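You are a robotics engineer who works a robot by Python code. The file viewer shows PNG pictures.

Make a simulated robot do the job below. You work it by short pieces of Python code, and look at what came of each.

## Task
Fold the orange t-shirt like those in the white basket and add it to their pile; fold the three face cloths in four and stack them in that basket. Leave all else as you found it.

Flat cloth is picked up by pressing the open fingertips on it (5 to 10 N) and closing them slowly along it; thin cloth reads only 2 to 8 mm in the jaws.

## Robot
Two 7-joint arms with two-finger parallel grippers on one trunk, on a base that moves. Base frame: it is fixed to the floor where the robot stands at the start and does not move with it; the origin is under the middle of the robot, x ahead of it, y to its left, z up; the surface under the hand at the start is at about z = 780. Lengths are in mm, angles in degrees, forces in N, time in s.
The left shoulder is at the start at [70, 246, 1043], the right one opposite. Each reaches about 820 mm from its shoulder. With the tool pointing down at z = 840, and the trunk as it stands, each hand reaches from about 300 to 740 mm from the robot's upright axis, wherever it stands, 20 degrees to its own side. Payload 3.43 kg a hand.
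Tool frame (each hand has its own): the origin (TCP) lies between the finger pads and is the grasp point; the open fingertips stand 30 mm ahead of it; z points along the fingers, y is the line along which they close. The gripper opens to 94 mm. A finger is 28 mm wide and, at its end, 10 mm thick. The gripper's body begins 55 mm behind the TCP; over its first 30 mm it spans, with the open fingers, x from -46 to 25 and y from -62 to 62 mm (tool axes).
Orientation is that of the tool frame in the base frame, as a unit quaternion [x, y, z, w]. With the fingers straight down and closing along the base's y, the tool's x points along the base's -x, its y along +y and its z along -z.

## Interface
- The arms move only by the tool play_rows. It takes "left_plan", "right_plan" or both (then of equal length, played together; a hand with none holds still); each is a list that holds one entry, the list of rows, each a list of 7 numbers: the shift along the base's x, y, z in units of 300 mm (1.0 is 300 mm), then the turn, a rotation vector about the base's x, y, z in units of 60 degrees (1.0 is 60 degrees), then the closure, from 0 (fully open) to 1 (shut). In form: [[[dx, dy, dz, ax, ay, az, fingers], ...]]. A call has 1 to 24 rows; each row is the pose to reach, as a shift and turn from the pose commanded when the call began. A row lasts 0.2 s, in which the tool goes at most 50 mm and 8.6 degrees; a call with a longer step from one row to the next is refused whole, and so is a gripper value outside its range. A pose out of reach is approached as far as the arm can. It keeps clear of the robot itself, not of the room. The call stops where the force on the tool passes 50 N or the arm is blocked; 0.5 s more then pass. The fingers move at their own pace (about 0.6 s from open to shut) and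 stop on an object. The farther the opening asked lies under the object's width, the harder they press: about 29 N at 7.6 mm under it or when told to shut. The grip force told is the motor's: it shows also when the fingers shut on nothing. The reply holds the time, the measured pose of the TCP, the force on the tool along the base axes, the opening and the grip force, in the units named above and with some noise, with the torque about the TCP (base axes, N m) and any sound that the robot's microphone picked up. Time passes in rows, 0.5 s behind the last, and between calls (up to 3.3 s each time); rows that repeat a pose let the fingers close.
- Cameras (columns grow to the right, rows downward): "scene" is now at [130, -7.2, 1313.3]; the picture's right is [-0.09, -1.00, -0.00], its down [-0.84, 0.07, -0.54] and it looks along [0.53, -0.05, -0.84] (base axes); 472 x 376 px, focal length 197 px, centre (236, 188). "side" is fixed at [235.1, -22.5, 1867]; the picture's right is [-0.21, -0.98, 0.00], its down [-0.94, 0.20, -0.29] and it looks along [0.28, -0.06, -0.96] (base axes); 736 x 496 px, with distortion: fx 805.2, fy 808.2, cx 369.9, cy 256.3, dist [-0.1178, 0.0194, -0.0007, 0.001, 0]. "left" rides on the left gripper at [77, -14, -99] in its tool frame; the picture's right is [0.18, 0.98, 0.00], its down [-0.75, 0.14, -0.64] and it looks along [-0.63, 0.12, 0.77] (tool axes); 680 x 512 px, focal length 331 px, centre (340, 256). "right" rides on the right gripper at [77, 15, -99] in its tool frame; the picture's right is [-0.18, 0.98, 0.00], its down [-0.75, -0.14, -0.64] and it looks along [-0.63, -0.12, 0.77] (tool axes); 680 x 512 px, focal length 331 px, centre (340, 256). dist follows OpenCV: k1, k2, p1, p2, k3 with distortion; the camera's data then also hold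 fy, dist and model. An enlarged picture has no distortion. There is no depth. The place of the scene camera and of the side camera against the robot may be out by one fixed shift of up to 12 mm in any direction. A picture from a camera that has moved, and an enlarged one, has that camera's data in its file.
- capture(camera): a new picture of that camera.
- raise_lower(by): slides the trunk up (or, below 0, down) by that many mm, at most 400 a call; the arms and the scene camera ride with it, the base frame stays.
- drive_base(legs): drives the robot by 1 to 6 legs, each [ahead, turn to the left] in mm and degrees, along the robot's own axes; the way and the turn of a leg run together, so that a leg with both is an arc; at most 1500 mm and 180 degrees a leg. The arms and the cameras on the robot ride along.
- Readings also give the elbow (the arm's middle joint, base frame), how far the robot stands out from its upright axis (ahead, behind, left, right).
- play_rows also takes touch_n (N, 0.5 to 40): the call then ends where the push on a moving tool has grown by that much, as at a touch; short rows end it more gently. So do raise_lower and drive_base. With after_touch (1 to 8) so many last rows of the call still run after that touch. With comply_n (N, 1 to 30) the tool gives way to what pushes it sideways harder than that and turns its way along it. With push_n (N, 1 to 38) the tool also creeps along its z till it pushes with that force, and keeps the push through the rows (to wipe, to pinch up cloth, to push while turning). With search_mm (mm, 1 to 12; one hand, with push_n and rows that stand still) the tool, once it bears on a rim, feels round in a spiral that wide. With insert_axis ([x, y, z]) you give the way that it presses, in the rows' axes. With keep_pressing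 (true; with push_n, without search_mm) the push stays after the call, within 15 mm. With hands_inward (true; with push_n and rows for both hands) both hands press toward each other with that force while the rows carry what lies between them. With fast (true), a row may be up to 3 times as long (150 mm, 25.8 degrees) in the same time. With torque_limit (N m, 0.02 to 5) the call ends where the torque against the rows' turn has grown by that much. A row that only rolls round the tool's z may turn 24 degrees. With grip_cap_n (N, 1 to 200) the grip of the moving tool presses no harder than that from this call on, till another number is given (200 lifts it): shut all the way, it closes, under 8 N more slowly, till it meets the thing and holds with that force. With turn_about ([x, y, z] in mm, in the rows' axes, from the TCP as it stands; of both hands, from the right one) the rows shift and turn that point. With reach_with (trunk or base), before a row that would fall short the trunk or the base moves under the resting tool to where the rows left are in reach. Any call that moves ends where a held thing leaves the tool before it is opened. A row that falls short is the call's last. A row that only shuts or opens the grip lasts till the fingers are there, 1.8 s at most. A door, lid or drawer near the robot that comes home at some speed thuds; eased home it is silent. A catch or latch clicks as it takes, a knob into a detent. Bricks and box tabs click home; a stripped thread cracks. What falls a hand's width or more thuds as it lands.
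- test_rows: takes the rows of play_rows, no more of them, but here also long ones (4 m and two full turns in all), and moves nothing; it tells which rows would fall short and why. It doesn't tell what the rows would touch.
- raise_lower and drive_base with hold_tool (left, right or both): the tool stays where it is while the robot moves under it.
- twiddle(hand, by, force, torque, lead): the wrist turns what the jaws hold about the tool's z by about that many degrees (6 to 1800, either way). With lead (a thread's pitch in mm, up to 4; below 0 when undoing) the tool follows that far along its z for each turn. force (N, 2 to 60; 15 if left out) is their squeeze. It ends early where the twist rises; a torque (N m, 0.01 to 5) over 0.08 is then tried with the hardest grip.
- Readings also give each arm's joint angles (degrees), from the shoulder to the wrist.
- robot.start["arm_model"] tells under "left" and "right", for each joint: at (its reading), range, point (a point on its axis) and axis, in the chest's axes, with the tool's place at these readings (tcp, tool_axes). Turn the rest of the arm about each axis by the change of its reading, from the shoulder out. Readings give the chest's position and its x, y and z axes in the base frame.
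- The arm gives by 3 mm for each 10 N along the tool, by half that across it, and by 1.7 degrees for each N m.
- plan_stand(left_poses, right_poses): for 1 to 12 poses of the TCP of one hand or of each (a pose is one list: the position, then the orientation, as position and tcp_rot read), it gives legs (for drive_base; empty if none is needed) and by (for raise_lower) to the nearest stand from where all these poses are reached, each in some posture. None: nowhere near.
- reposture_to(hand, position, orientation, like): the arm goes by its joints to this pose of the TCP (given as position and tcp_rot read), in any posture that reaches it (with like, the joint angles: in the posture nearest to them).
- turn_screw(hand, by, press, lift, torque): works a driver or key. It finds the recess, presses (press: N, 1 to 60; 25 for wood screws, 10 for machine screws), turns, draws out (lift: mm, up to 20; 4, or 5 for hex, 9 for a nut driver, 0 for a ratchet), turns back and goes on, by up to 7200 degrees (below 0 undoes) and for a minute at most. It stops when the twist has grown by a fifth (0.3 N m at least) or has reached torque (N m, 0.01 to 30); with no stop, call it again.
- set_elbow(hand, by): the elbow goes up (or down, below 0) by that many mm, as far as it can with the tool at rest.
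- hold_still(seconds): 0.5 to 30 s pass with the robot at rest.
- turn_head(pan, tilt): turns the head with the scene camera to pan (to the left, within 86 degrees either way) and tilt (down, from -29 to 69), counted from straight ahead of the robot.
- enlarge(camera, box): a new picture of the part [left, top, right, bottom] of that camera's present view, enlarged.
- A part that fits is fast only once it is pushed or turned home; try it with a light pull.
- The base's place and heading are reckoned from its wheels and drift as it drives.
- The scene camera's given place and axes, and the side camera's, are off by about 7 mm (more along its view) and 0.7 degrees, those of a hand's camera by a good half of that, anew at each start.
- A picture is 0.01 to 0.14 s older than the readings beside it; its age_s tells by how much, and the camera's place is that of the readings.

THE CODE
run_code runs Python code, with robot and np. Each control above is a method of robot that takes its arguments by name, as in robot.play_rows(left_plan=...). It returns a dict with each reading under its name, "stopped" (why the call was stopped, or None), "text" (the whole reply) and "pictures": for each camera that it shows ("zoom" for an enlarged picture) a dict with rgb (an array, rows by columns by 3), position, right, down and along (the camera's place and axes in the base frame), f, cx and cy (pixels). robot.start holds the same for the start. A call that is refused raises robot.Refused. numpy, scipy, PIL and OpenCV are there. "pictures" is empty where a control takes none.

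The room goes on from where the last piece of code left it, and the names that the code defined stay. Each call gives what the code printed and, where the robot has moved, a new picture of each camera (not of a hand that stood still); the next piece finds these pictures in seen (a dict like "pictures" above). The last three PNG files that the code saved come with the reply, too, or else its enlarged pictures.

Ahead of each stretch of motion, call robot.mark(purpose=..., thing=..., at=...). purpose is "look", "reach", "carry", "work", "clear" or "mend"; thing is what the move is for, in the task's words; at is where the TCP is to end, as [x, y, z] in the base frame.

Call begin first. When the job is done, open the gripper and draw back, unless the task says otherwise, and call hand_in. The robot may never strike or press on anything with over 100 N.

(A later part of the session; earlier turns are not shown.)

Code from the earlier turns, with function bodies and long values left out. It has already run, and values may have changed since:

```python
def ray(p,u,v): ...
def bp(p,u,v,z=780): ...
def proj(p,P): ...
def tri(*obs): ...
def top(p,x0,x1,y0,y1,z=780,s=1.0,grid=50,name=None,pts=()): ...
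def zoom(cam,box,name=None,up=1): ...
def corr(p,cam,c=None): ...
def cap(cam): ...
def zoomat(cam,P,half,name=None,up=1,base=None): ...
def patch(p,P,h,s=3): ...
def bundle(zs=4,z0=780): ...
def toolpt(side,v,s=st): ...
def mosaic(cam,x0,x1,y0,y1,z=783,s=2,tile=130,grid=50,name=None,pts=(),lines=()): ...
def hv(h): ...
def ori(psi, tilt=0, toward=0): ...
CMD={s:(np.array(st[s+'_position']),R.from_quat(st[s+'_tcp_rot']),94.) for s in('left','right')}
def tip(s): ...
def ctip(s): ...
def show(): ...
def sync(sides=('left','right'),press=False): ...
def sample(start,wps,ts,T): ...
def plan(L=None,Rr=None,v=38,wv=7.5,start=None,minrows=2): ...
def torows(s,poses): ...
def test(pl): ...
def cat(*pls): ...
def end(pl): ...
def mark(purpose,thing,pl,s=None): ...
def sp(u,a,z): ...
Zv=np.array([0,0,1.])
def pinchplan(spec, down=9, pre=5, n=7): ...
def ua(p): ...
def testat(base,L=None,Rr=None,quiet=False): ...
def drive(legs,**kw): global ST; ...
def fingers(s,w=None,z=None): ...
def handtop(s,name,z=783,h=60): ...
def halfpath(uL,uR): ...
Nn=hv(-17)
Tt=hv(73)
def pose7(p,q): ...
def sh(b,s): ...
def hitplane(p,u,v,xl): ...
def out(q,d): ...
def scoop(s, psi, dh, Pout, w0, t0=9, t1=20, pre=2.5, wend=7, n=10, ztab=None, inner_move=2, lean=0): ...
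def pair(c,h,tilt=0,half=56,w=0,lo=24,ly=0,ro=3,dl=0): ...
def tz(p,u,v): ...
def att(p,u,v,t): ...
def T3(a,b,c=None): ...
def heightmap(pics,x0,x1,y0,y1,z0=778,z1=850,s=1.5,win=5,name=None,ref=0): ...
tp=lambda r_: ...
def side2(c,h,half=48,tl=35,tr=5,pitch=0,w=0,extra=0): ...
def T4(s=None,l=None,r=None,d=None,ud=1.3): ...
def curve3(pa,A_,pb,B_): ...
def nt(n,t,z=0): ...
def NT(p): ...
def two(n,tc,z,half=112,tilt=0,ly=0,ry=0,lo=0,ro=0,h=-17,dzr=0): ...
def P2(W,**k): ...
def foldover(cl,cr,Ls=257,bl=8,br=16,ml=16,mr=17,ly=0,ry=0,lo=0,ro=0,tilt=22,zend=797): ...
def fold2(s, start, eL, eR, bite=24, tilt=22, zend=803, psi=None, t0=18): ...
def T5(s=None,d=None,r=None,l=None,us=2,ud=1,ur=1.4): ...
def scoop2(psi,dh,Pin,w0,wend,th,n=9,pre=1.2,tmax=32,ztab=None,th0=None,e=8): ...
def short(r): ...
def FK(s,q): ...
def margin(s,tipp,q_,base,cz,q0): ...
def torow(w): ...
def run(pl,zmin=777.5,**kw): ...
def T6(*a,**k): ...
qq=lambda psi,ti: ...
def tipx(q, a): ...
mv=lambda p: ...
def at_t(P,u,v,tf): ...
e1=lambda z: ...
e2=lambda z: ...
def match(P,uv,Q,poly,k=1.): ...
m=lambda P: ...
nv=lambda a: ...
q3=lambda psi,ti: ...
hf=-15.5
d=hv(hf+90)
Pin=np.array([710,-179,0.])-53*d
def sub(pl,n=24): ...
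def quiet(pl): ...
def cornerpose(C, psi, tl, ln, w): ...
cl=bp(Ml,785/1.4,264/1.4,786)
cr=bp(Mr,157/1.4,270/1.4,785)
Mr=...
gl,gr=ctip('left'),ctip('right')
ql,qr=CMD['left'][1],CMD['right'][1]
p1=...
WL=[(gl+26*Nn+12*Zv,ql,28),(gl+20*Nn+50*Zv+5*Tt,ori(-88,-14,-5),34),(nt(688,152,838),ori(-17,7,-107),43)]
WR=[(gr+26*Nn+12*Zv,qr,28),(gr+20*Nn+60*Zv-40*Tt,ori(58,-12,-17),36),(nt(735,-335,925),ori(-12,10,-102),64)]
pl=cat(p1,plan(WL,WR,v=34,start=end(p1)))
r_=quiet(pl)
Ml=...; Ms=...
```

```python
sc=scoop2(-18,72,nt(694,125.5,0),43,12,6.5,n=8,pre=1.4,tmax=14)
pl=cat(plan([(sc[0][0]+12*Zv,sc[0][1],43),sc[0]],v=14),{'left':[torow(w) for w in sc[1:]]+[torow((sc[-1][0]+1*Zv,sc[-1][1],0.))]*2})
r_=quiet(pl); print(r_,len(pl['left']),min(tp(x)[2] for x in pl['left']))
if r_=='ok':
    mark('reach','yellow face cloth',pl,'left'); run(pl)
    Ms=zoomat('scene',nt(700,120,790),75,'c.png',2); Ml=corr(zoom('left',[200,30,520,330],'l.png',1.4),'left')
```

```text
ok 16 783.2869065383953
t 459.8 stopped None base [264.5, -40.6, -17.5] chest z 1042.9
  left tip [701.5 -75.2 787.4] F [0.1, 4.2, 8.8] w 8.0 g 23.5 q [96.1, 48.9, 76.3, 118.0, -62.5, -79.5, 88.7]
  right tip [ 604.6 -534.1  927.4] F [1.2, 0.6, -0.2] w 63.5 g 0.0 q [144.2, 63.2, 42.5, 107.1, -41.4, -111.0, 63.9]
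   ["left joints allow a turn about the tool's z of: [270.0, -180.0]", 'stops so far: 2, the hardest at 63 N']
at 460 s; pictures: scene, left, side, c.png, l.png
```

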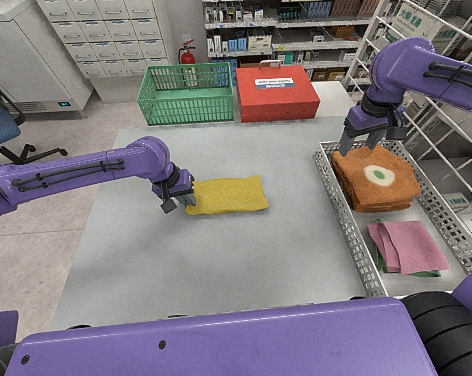

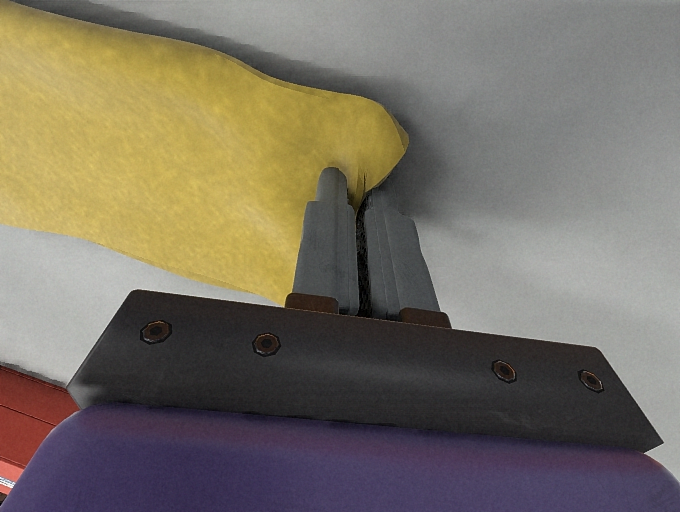

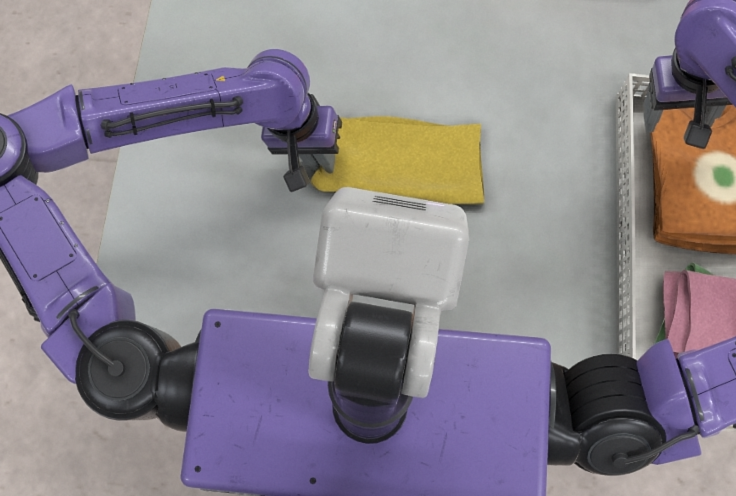

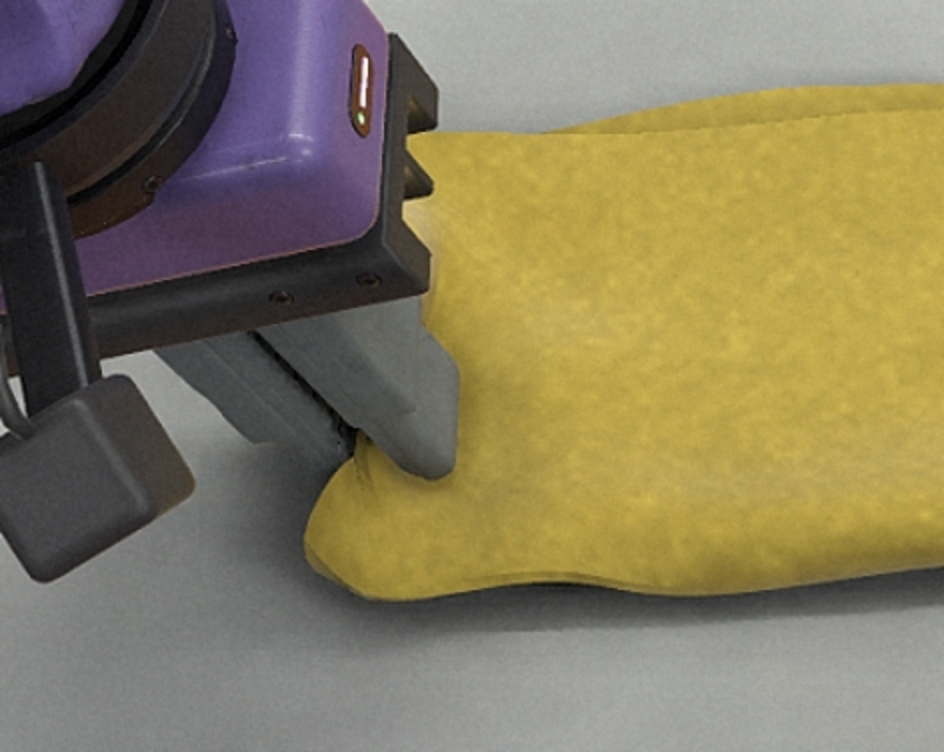

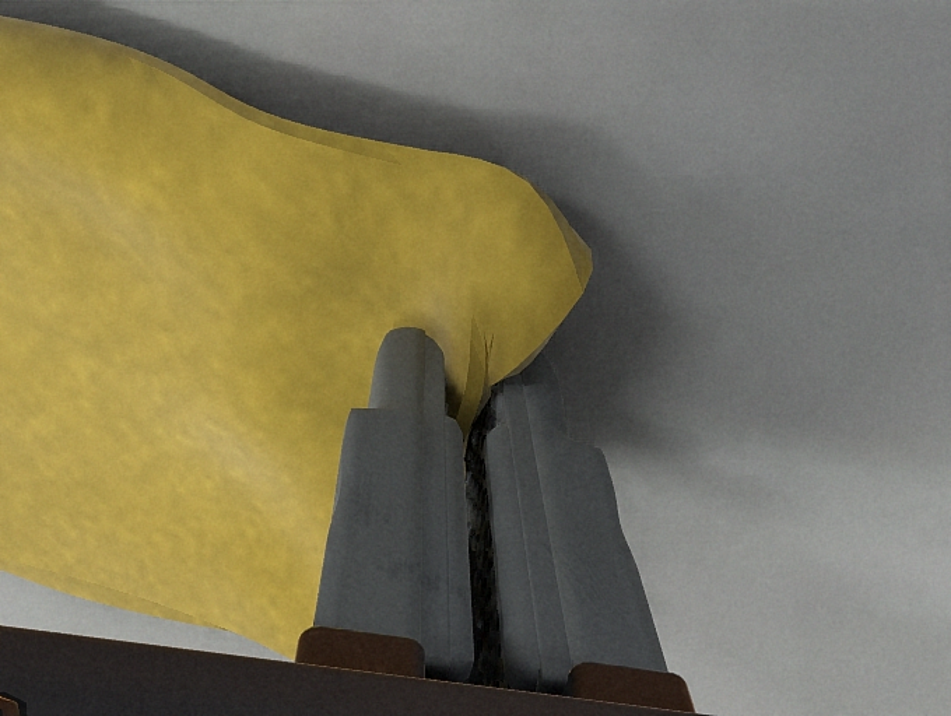

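```python
pl=plan([(nt(694,120,803),ori(-18,10,-108),0),(nt(694,98,828),ori(-18,4,-108),0)],v=14)
r_=quiet(pl); print(r_,len(pl['left']))
if r_=='ok':
    mark('work','yellow face cloth',pl,'left'); run(pl)
    Ms=zoomat('scene',nt(700,100,800),85,'c.png',2); Ml=corr(zoom('left',[200,30,520,330],'l.png',1.4),'left'); Md=zoomat('side',nt(700,100,800),80,'b.png',1.3)
```

```text
ok 7
t 462.2 stopped None base [264.5, -40.6, -17.5] chest z 1044.6
  left tip [ 692.  -108.7  828.3] F [0.4, 0.7, -0.5] w 7.5 g 22.2 q [104.5, 35.2, 75.6, 112.6, -53.0, -90.9, 101.0]
  right tip [ 605.4 -534.7  926.8] F [0.9, 0.8, -0.3] w 63.5 g 0.1 q [144.0, 63.2, 42.4, 107.2, -41.6, -110.8, 63.9]
   ["left joints allow a turn about the tool's z of: [310.0, -140.0]", 'stops so far: 2, the hardest at 63 N']
at 462 s; pictures: scene, left, side, c.png, l.png, b.png
```

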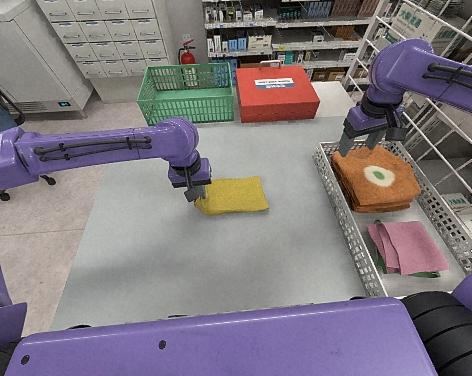

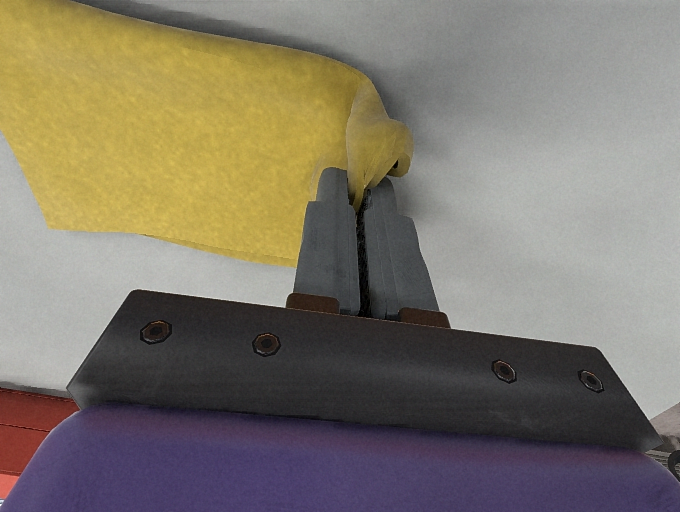

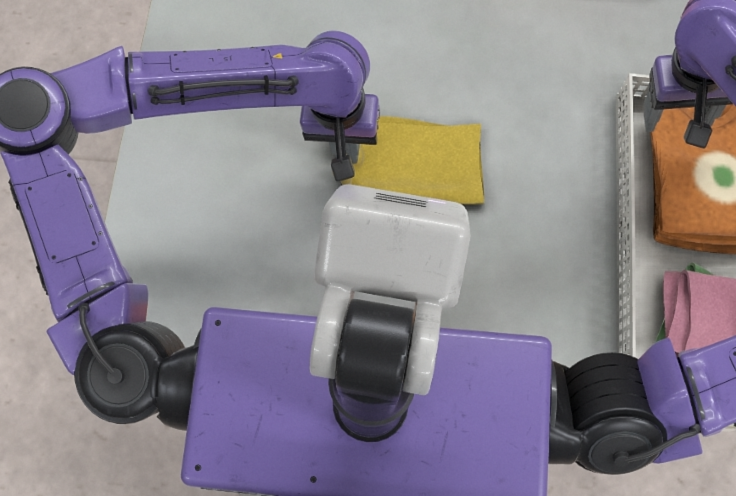

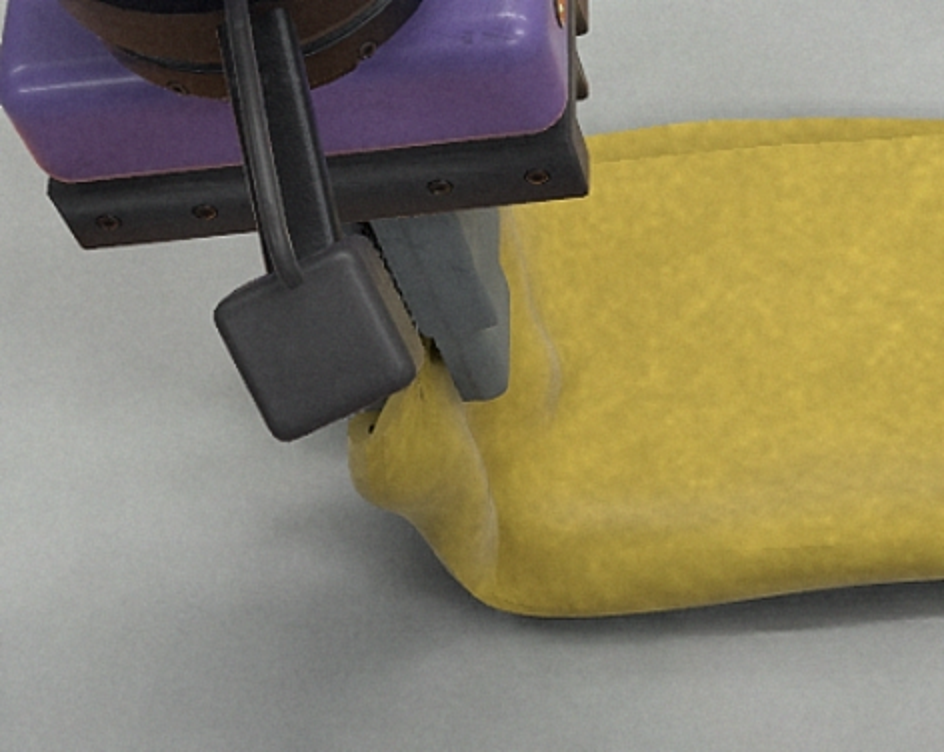

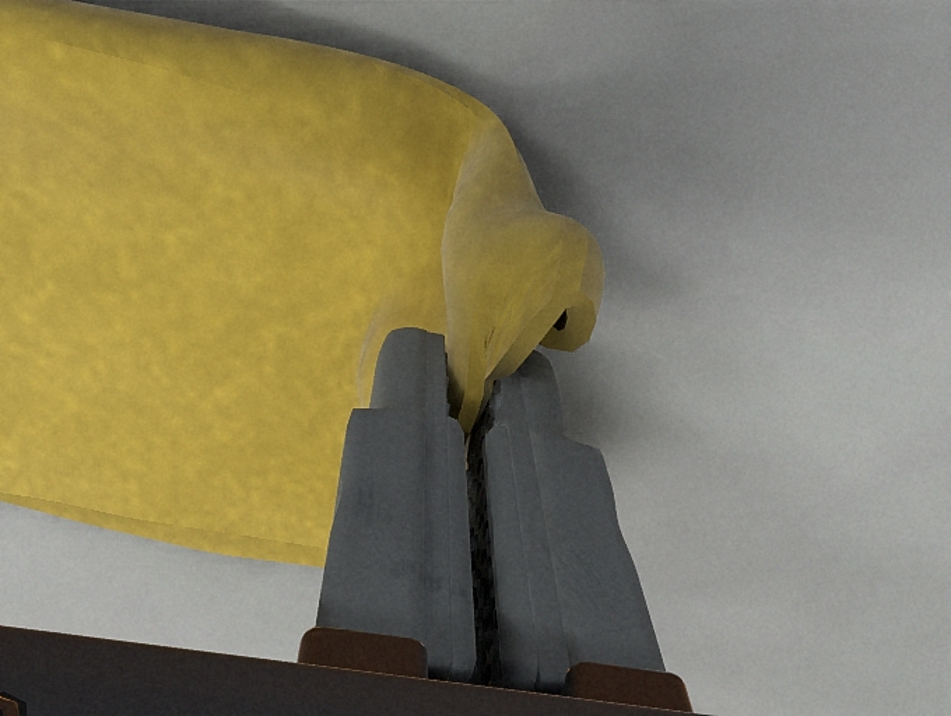

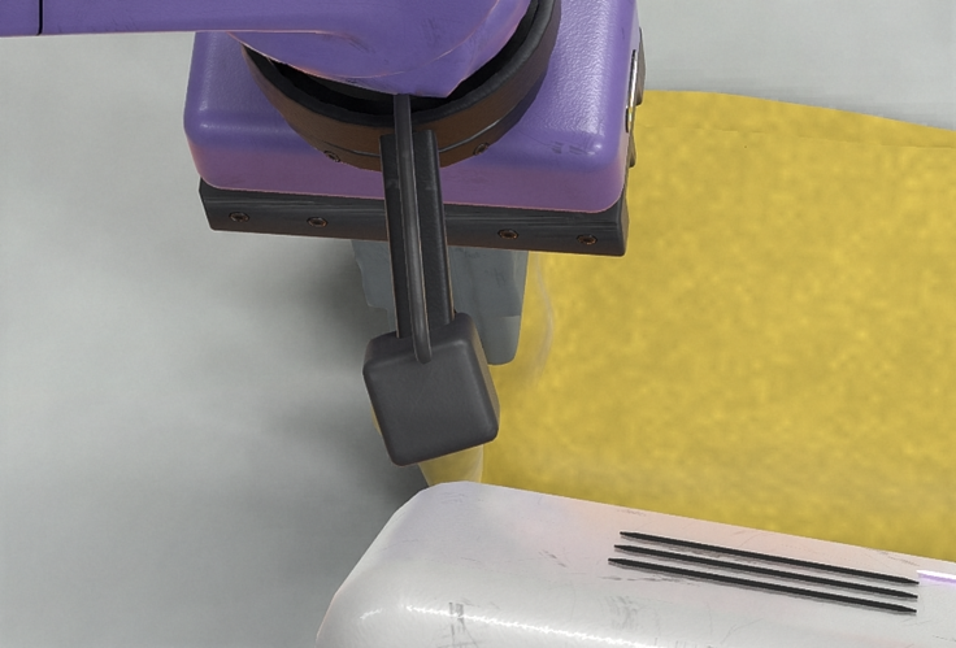

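```python
pl=plan([(nt(695,60,860),ori(-18,2,72),0),(nt(696,22,869),ori(-17,8,73),0),(nt(696,-24,848),ori(-17,14,73),0),(nt(696,-70,809),ori(-17,20,73),0)],v=18)
r_=quiet(pl); print(r_,len(pl['left']))
if r_=='ok':
    mark('work','yellow face cloth',pl,'left'); run(pl)
    Ms=zoomat('scene',nt(700,-30,800),85,'c.png',2); Ml=corr(zoom('left',[240,30,680,350],'l.png',1.4),'left'); Md=zoomat('side',nt(700,-30,800),80,'b.png',1.3)
```

```text
ok 14
t 465.8 stopped None base [264.5, -40.6, -17.5] chest z 1044.4
  left tip [ 644.5 -269.4  808.8] F [1.5, -0.2, 0.2] w 7.7 g 23.1 q [105.5, -18.7, 67.0, 64.5, -31.6, -111.9, 113.2]
  right tip [ 605.3 -534.9  926.7] F [0.9, 0.5, -0.4] w 63.5 g 0.1 q [144.1, 63.2, 42.5, 107.2, -41.6, -110.8, 63.9]
   ["left joints allow a turn about the tool's z of: [320.0, -40.0]", 'stops so far: 2, the hardest at 63 N']
at 467 s; pictures: scene, left, side, c.png, l.png, b.png
```

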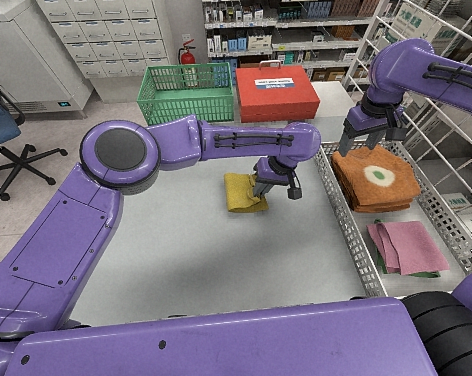

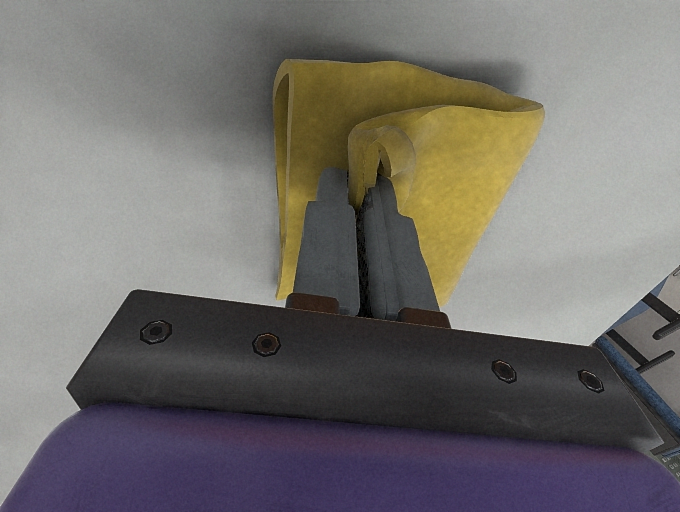

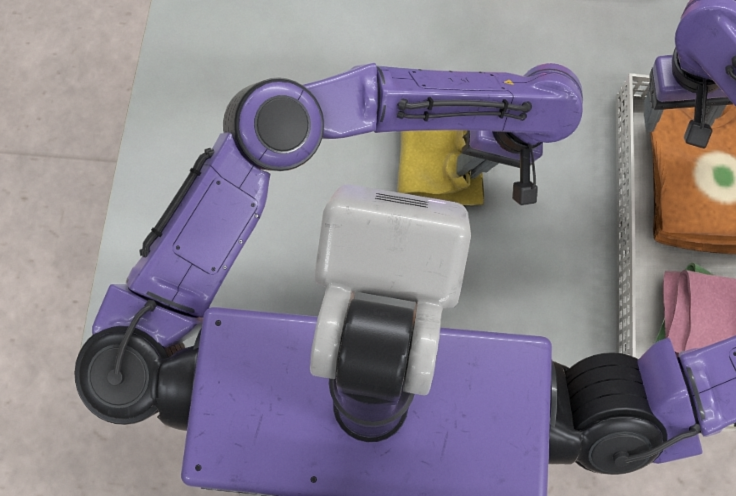

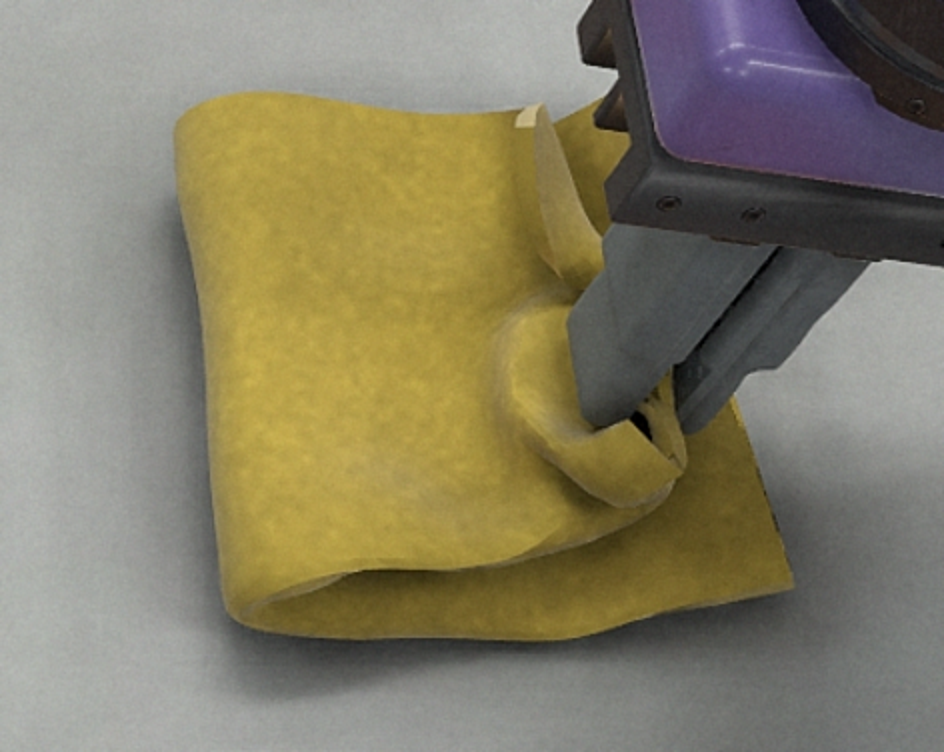

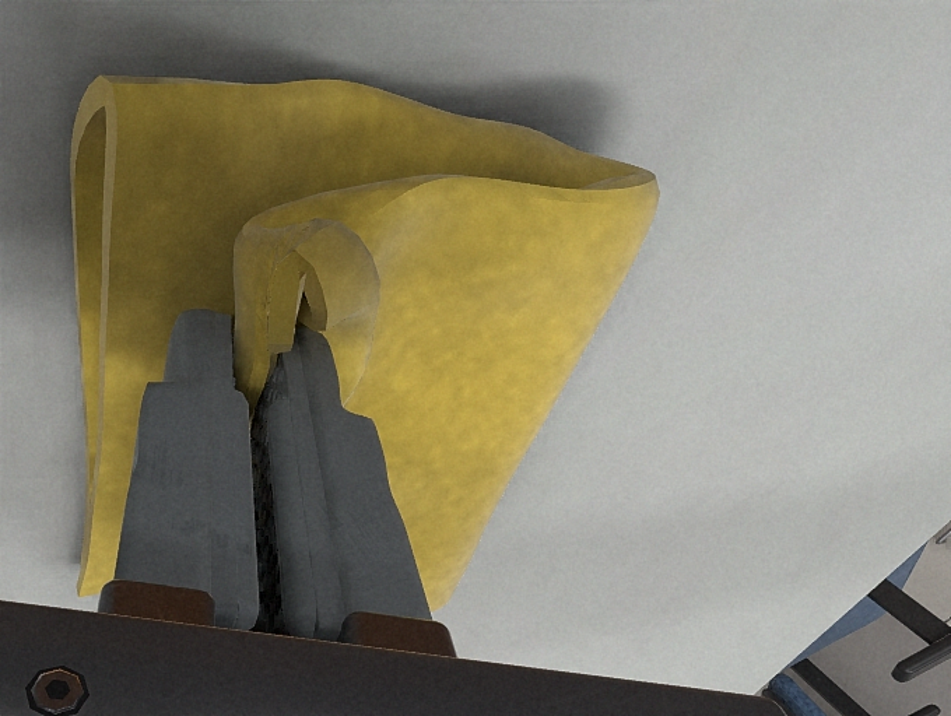

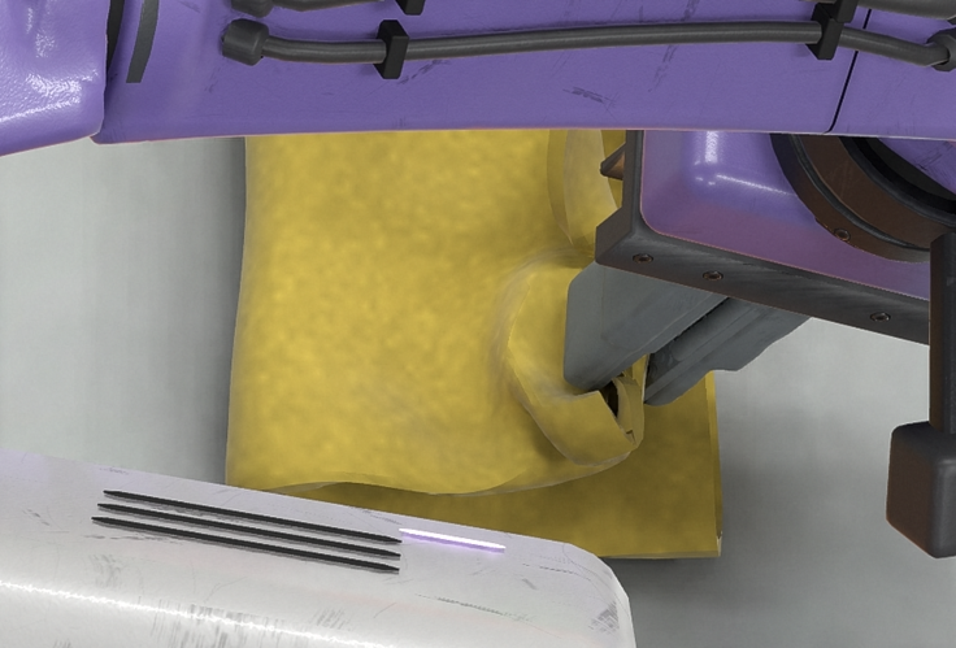

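```python
print(np.round(NT(bp(Ml,658/1.4,185/1.4,800))),np.round(NT(bp(Ms,175/2,125/2,800))))
W=[(nt(696,-73,808),ori(-17,19,73),13),(nt(692,-90,806),ori(-17,10,73),40),(nt(682,-130,803),ori(-17,-4,73),58),(nt(682,-136,830),ori(-17,-6,73),56),(nt(690,-95,885),ori(-20,-8,73),44)]
pl=plan(W,v=16,wv=6)
r_=quiet(pl); print(r_,len(pl['left']),min(tp(x)[2] for x in pl['left']))
if r_=='ok':
    mark('clear','yellow face cloth',pl,'left'); run(pl)
    Ms=zoomat('scene',nt(700,-30,800),85,'c.png',2); Ml=corr(zoom('left',[240,0,640,300],'l.png',1.4),'left'); Md=zoomat('side',nt(700,-30,800),80,'b.png',1.3)
```

```text
[653.  26. 800.] [778.  31. 800.]
ok 13 803.2933014578782
t 473.6 stopped None base [264.5, -40.6, -17.5] chest z 1044.4
  left tip [ 631.3 -292.1  885.1] F [1.9, -0.2, -0.1] w 44.6 g 0.1 q [106.4, 2.0, 82.9, 85.5, -44.6, -91.8, 106.2]
  right tip [ 605.4 -534.7  926.6] F [0.7, 0.9, 0.4] w 63.5 g 0.0 q [144.0, 63.2, 42.4, 107.2, -41.6, -110.8, 63.9]
   ["left joints allow a turn about the tool's z of: [310.0, -100.0]", 'stops so far: 2, the hardest at 63 N']
at 474 s; pictures: scene, left, side, c.png, l.png, b.png
```

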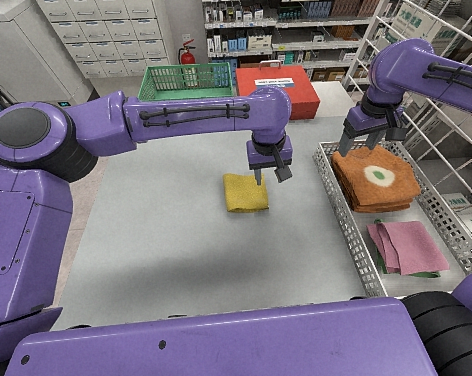

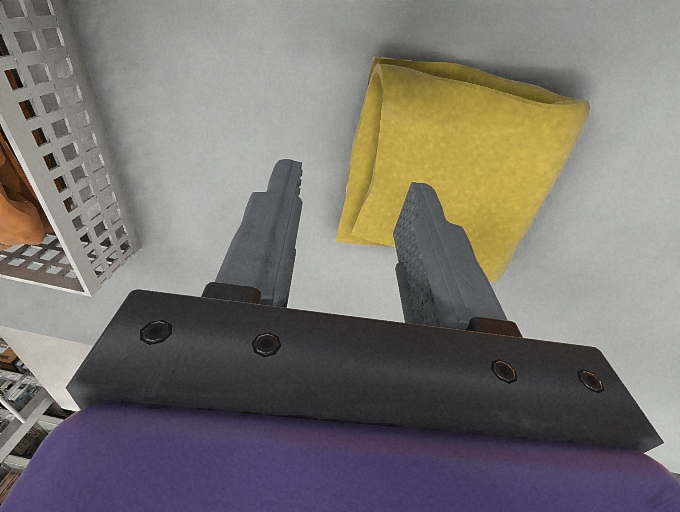

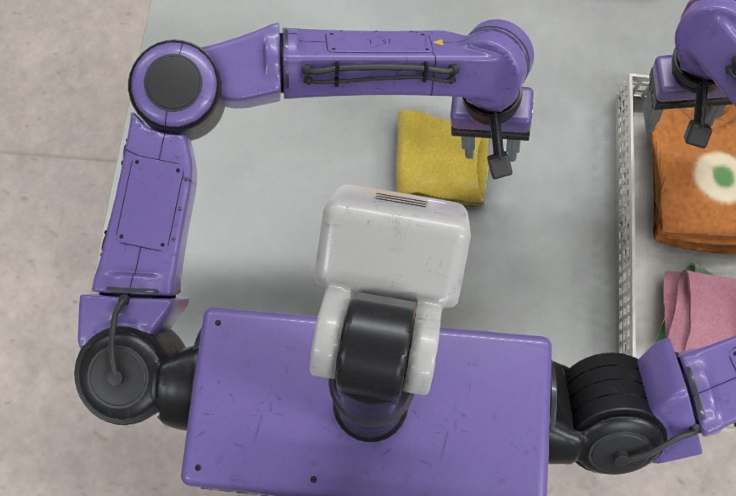

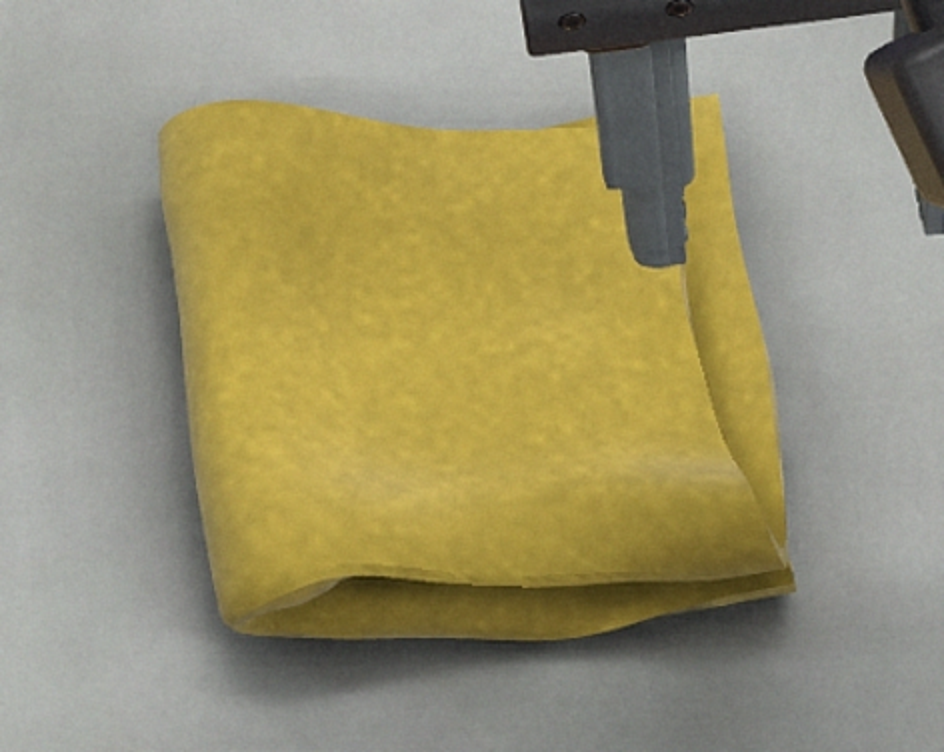

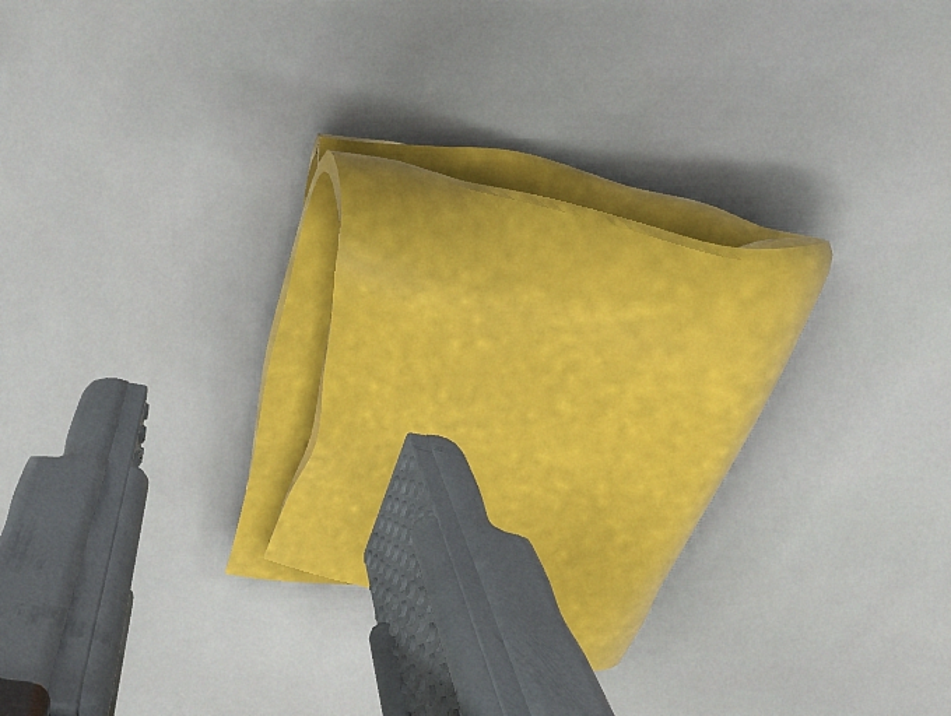

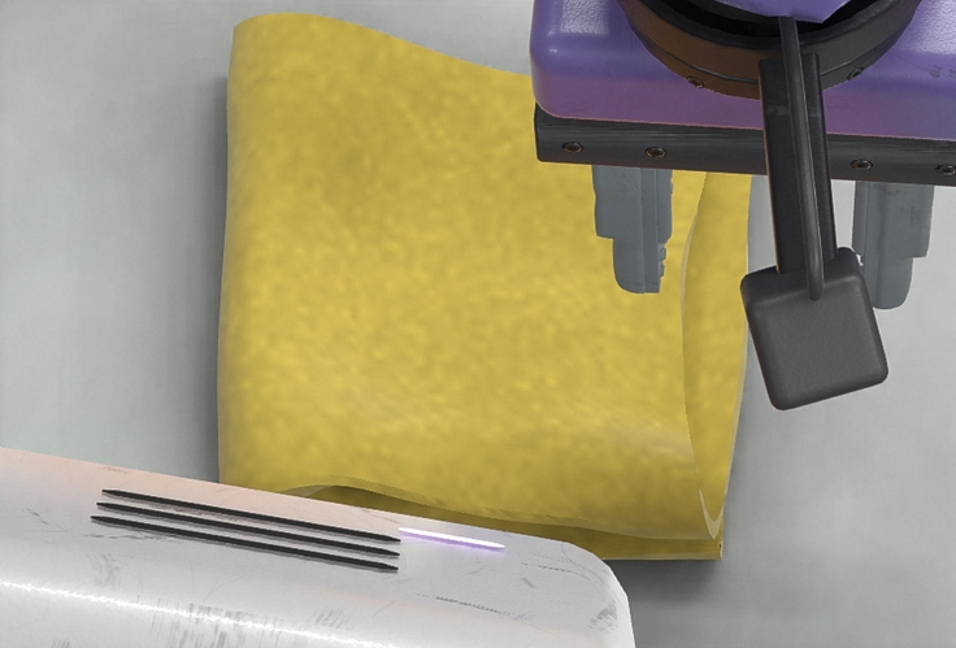

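```python
print([np.round(NT(bp(Ms,u/2,v/2,795)),1) for u,v in ((220,615),(200,500),(184,360),(172,250),(160,140))])
print([np.round(NT(bp(Md,u/1.3,v/1.3,795)),1) for u,v in ((219,470),(218,370),(222,260),(227,150),(233,35))])
WL=[(nt(700,60,925),ori(-28,-4,62),44),(nt(690,330,950),ori(-50,0,40),44)]
WR=[(nt(722,-170,905),ori(-14,10,-104),64),(nt(712,8,836),ori(-15,11,-105),64)]
pl=plan(WL,WR,v=40); r_=quiet(pl); print(r_,len(pl['left']),min(np.linalg.norm(a[0]-b[0]) for a,b in zip(pl['left'],pl['right'])))
if r_=='ok':
    mark('reach','yellow face cloth',pl,'right'); run(pl)
    Mr=corr(zoom('right',[100,0,500,300],'a.png',1.4),'right'); Ms=zoomat('scene',nt(700,-30,800),85,'c.png',2)
```

```text
[array([649.6,  29.8, 795. ]), array([678.2,  32.1, 795. ]), array([714.9,  33.2, 795. ]), array([745.5,  34. , 795. ]), array([777.7,  34.8, 795. ])]
[array([657.5,  31.6, 795. ]), array([684.4,  33.9, 795. ]), array([714.4,  35.1, 795. ]), array([745. ,  36.2, 795. ]), array([777.4,  37.1, 795. ])]
ok 13 225.17899321384309
t 476.6 stopped None base [264.5, -40.6, -17.5] chest z 1043.7
  left tip [755.8 115.1 950.2] F [0.4, -0.2, -0.5] w 44.6 g 0.1 q [114.6, 71.7, 84.6, 117.1, -28.7, -128.3, 60.0]
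  right tip [ 683.5 -200.2  838.2] F [0.0, 0.4, 0.8] w 63.5 g 0.0 q [123.5, 9.3, 57.2, 98.0, -36.2, -86.7, 94.6]
   ["left joints allow a turn about the tool's z of: [260.0, -120.0]", "right joints allow a turn about the tool's z of: [110.0, -310.0]", 'stops so far: 2, the hardest at 63 N']
at 477 s; pictures: scene, right, left, side, a.png, c.png
```

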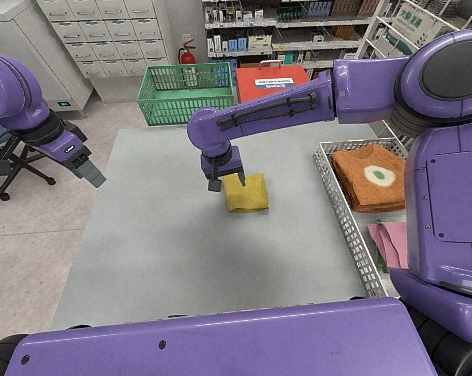

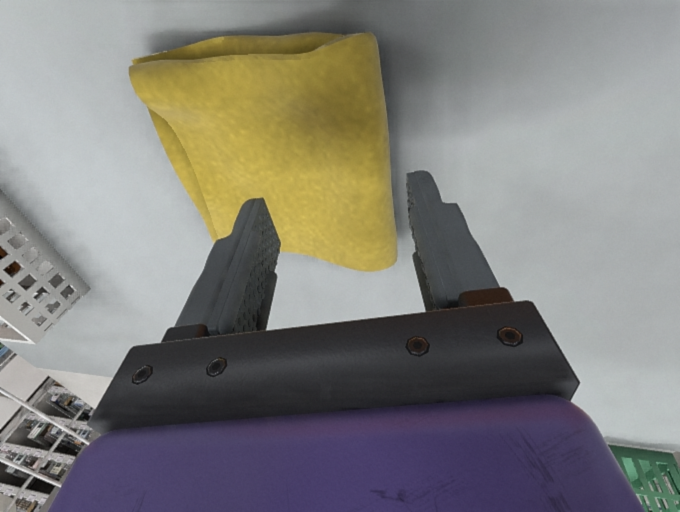

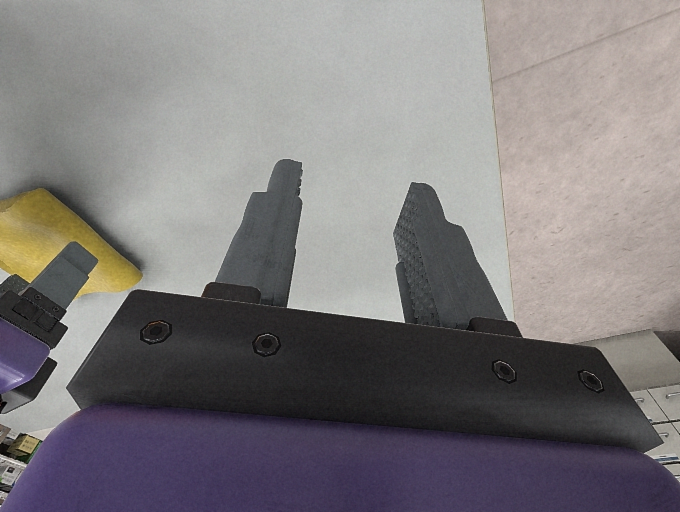

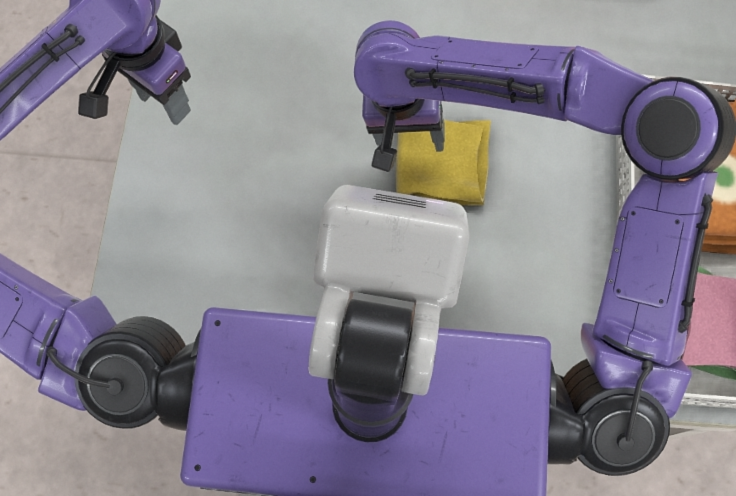

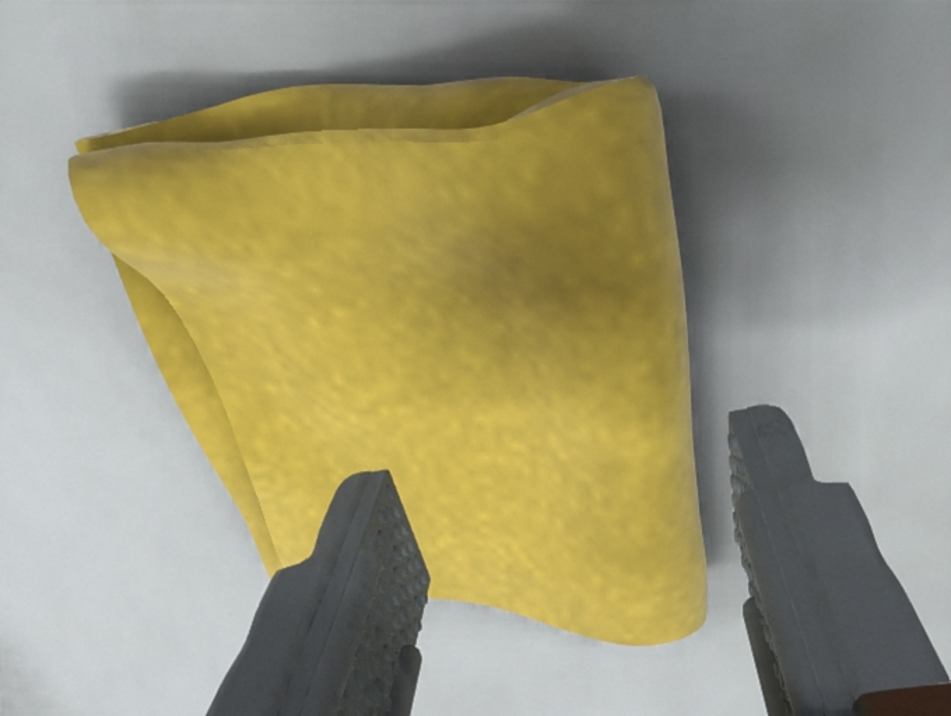

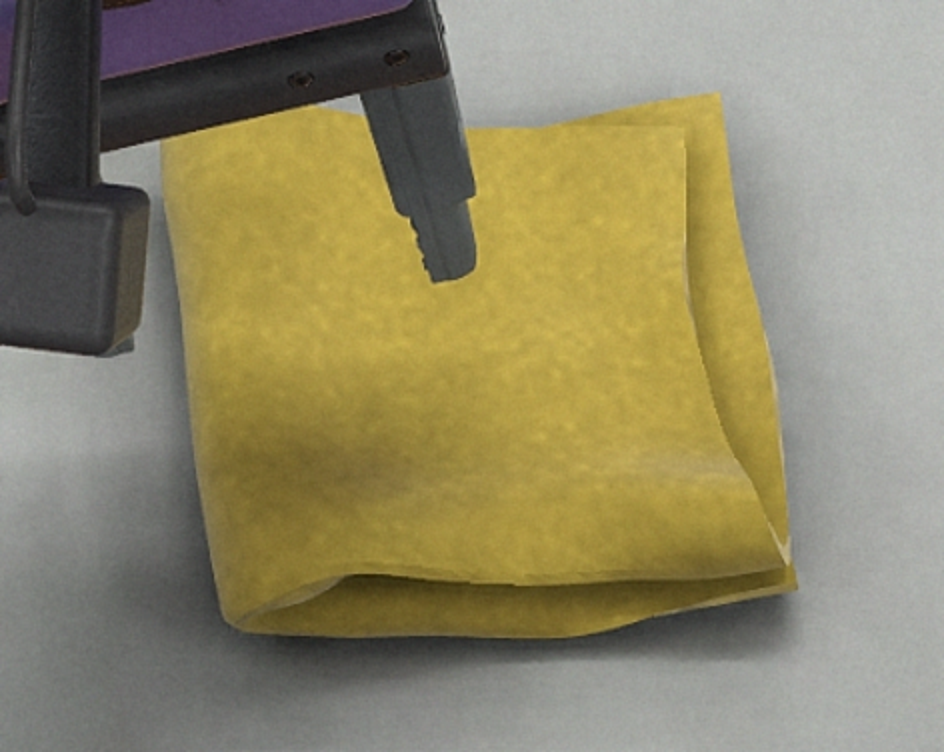

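```python
pts=[NT(bp(Mr,u/1.4,v/1.4,793)) for u,v in ((660,100),(678,250),(691,400),(700,520),(706,610))]; print(np.round(pts,1))
tf=np.interp(712,[p[0] for p in pts],[p[1] for p in pts]); print(tf)
assert 30<tf<38
hf=-15; d=hv(hf+90); Pin=nt(711,tf,0)-53.5*d; sc=scoop2(hf,hf+90,Pin,64,15,11.9,n=9,pre=0.3,tmax=28)
pl=cat(plan(None,[(sc[0][0]+12*Zv,sc[0][1],64),sc[0]],v=14),{'right':[torow(w) for w in sc[1:]]+[torow((sc[-1][0]+2*Zv,sc[-1][1],0.))]*2})
r_=quiet(pl); print(r_,len(pl['right']),min(tp(x)[2] for x in pl['right']))
if r_=='ok':
    mark('reach','yellow face cloth',pl,'right'); run(pl)
    Ms=zoomat('scene',nt(700,-30,800),85,'c.png',2)
```

```text
[[654.3  25.8 793. ]
 [681.   27.7 793. ]
 [714.5  29.  793. ]
 [748.5  30.  793. ]
 [779.7  30.6 793. ]]
28.902985074626866
Traceback (most recent call last):
  File "code204", line 3, in <module>
    assert 30<tf<38
           ^^^^^^^^
AssertionError
at 477 s; pictures: none, as the robot has not moved
```

```python
hf=-15; d=hv(hf+90); Pin=nt(711,29,0)-53.5*d; sc=scoop2(hf,hf+90,Pin,64,15,11.9,n=9,pre=0.3,tmax=28)
pl=cat(plan(None,[(sc[0][0]+12*Zv,sc[0][1],64),sc[0]],v=14),{'right':[torow(w) for w in sc[1:]]+[torow((sc[-1][0]+2*Zv,sc[-1][1],0.))]*2})
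r_=quiet(pl); print(r_,len(pl['right']),min(tp(x)[2] for x in pl['right']))
if r_=='ok':
    mark('reach','yellow face cloth',pl,'right'); run(pl)
    Ms=zoomat('scene',nt(700,-30,800),85,'c.png',2)
```

```text
ok 17 787.6111111111111
t 480.3 stopped None base [264.5, -40.6, -17.5] chest z 1043.3
  left tip [755.6 115.1 949.9] F [0.9, 0.1, -0.3] w 44.6 g 0.1 q [114.7, 71.7, 84.5, 117.1, -28.7, -128.4, 60.1]
  right tip [ 676.6 -224.3  793.1] F [0.6, 1.7, 3.4] w 15.4 g 28.9 q [120.7, -3.4, 49.4, 91.7, -34.4, -94.6, 100.6]
   ["right joints allow a turn about the tool's z of: [80.0, -320.0]", 'stops so far: 2, the hardest at 63 N']
at 480 s; pictures: scene, right, side, c.png
```

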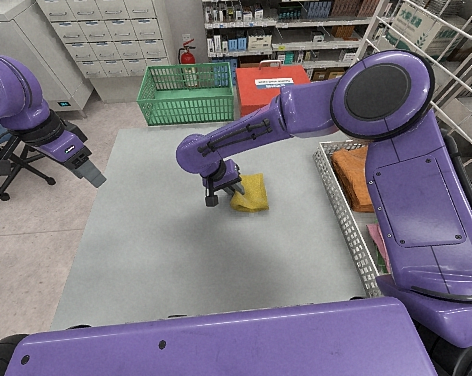

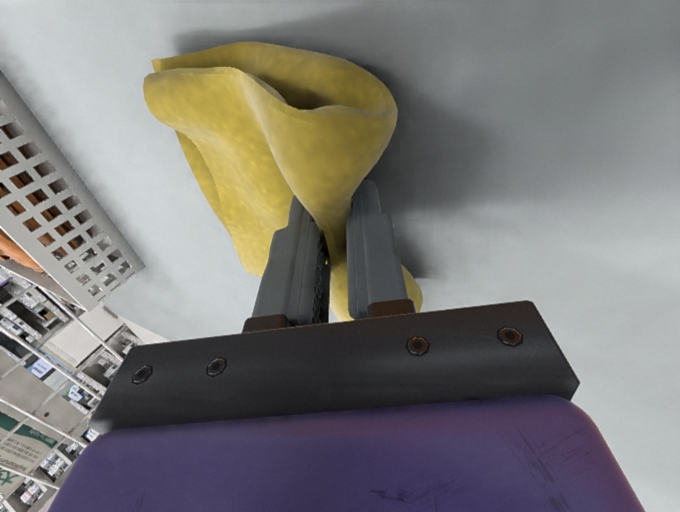

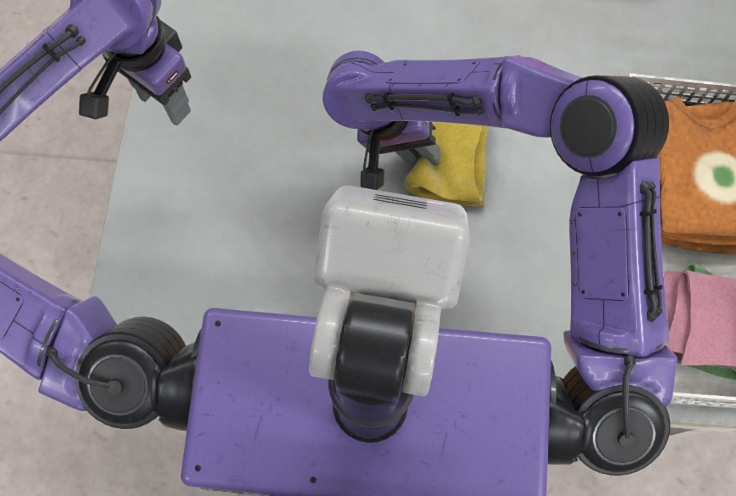

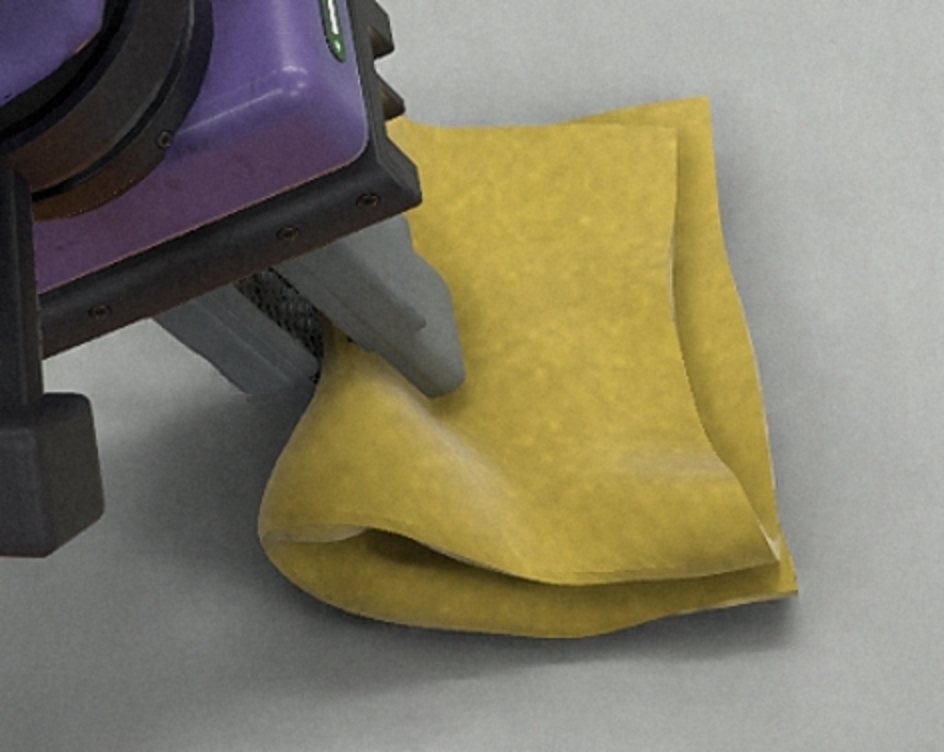

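```python
g=ctip('right'); W1=[(g+40*Zv-12*d,ori(-13,27,-103),0),(g+122*Zv-48*d,ori(12,22,-78),0),(nt(725,-190,982),ori(88,16,-2),0),(nt(632,-318,995),ori(140,18,50),0),(nt(535,-350,988),ori(155,21,65),0),(nt(497,-352,970),ori(157,23,67),0)]
pl=plan(None,W1,v=30,wv=7.6); r_=quiet(pl); print(r_,len(pl['right']))
if r_=='ok':
    mark('carry','yellow face cloth',pl); run(pl)
    Ms=zoomat('scene',ctip('right')-70*Zv,130,'c.png',2); Md=zoomat('side',ctip('right')-70*Zv,110,'b.png',1.3); Mr=corr(zoom('right',[160,0,560,330],'a.png',1.4),'right')
```

```text
ok 29
t 487.3 stopped None base [264.5, -40.6, -17.5] chest z 1043.3
  left tip [755.5 114.7 949.8] F [0.9, 0.5, -1.3] w 44.6 g 0.1 q [114.7, 71.7, 84.5, 117.1, -28.6, -128.4, 60.1]
  right tip [ 372.1 -481.7  972. ] F [0.7, 0.6, -0.6] w 13.1 g 22.9 q [115.4, 122.2, 99.7, 132.5, 7.6, -150.0, -89.1]
   ["right joints allow a turn about the tool's z of: [320.0, -90.0]", 'stops so far: 2, the hardest at 63 N']
at 487 s; pictures: scene, right, side, c.png, b.png, a.png
```

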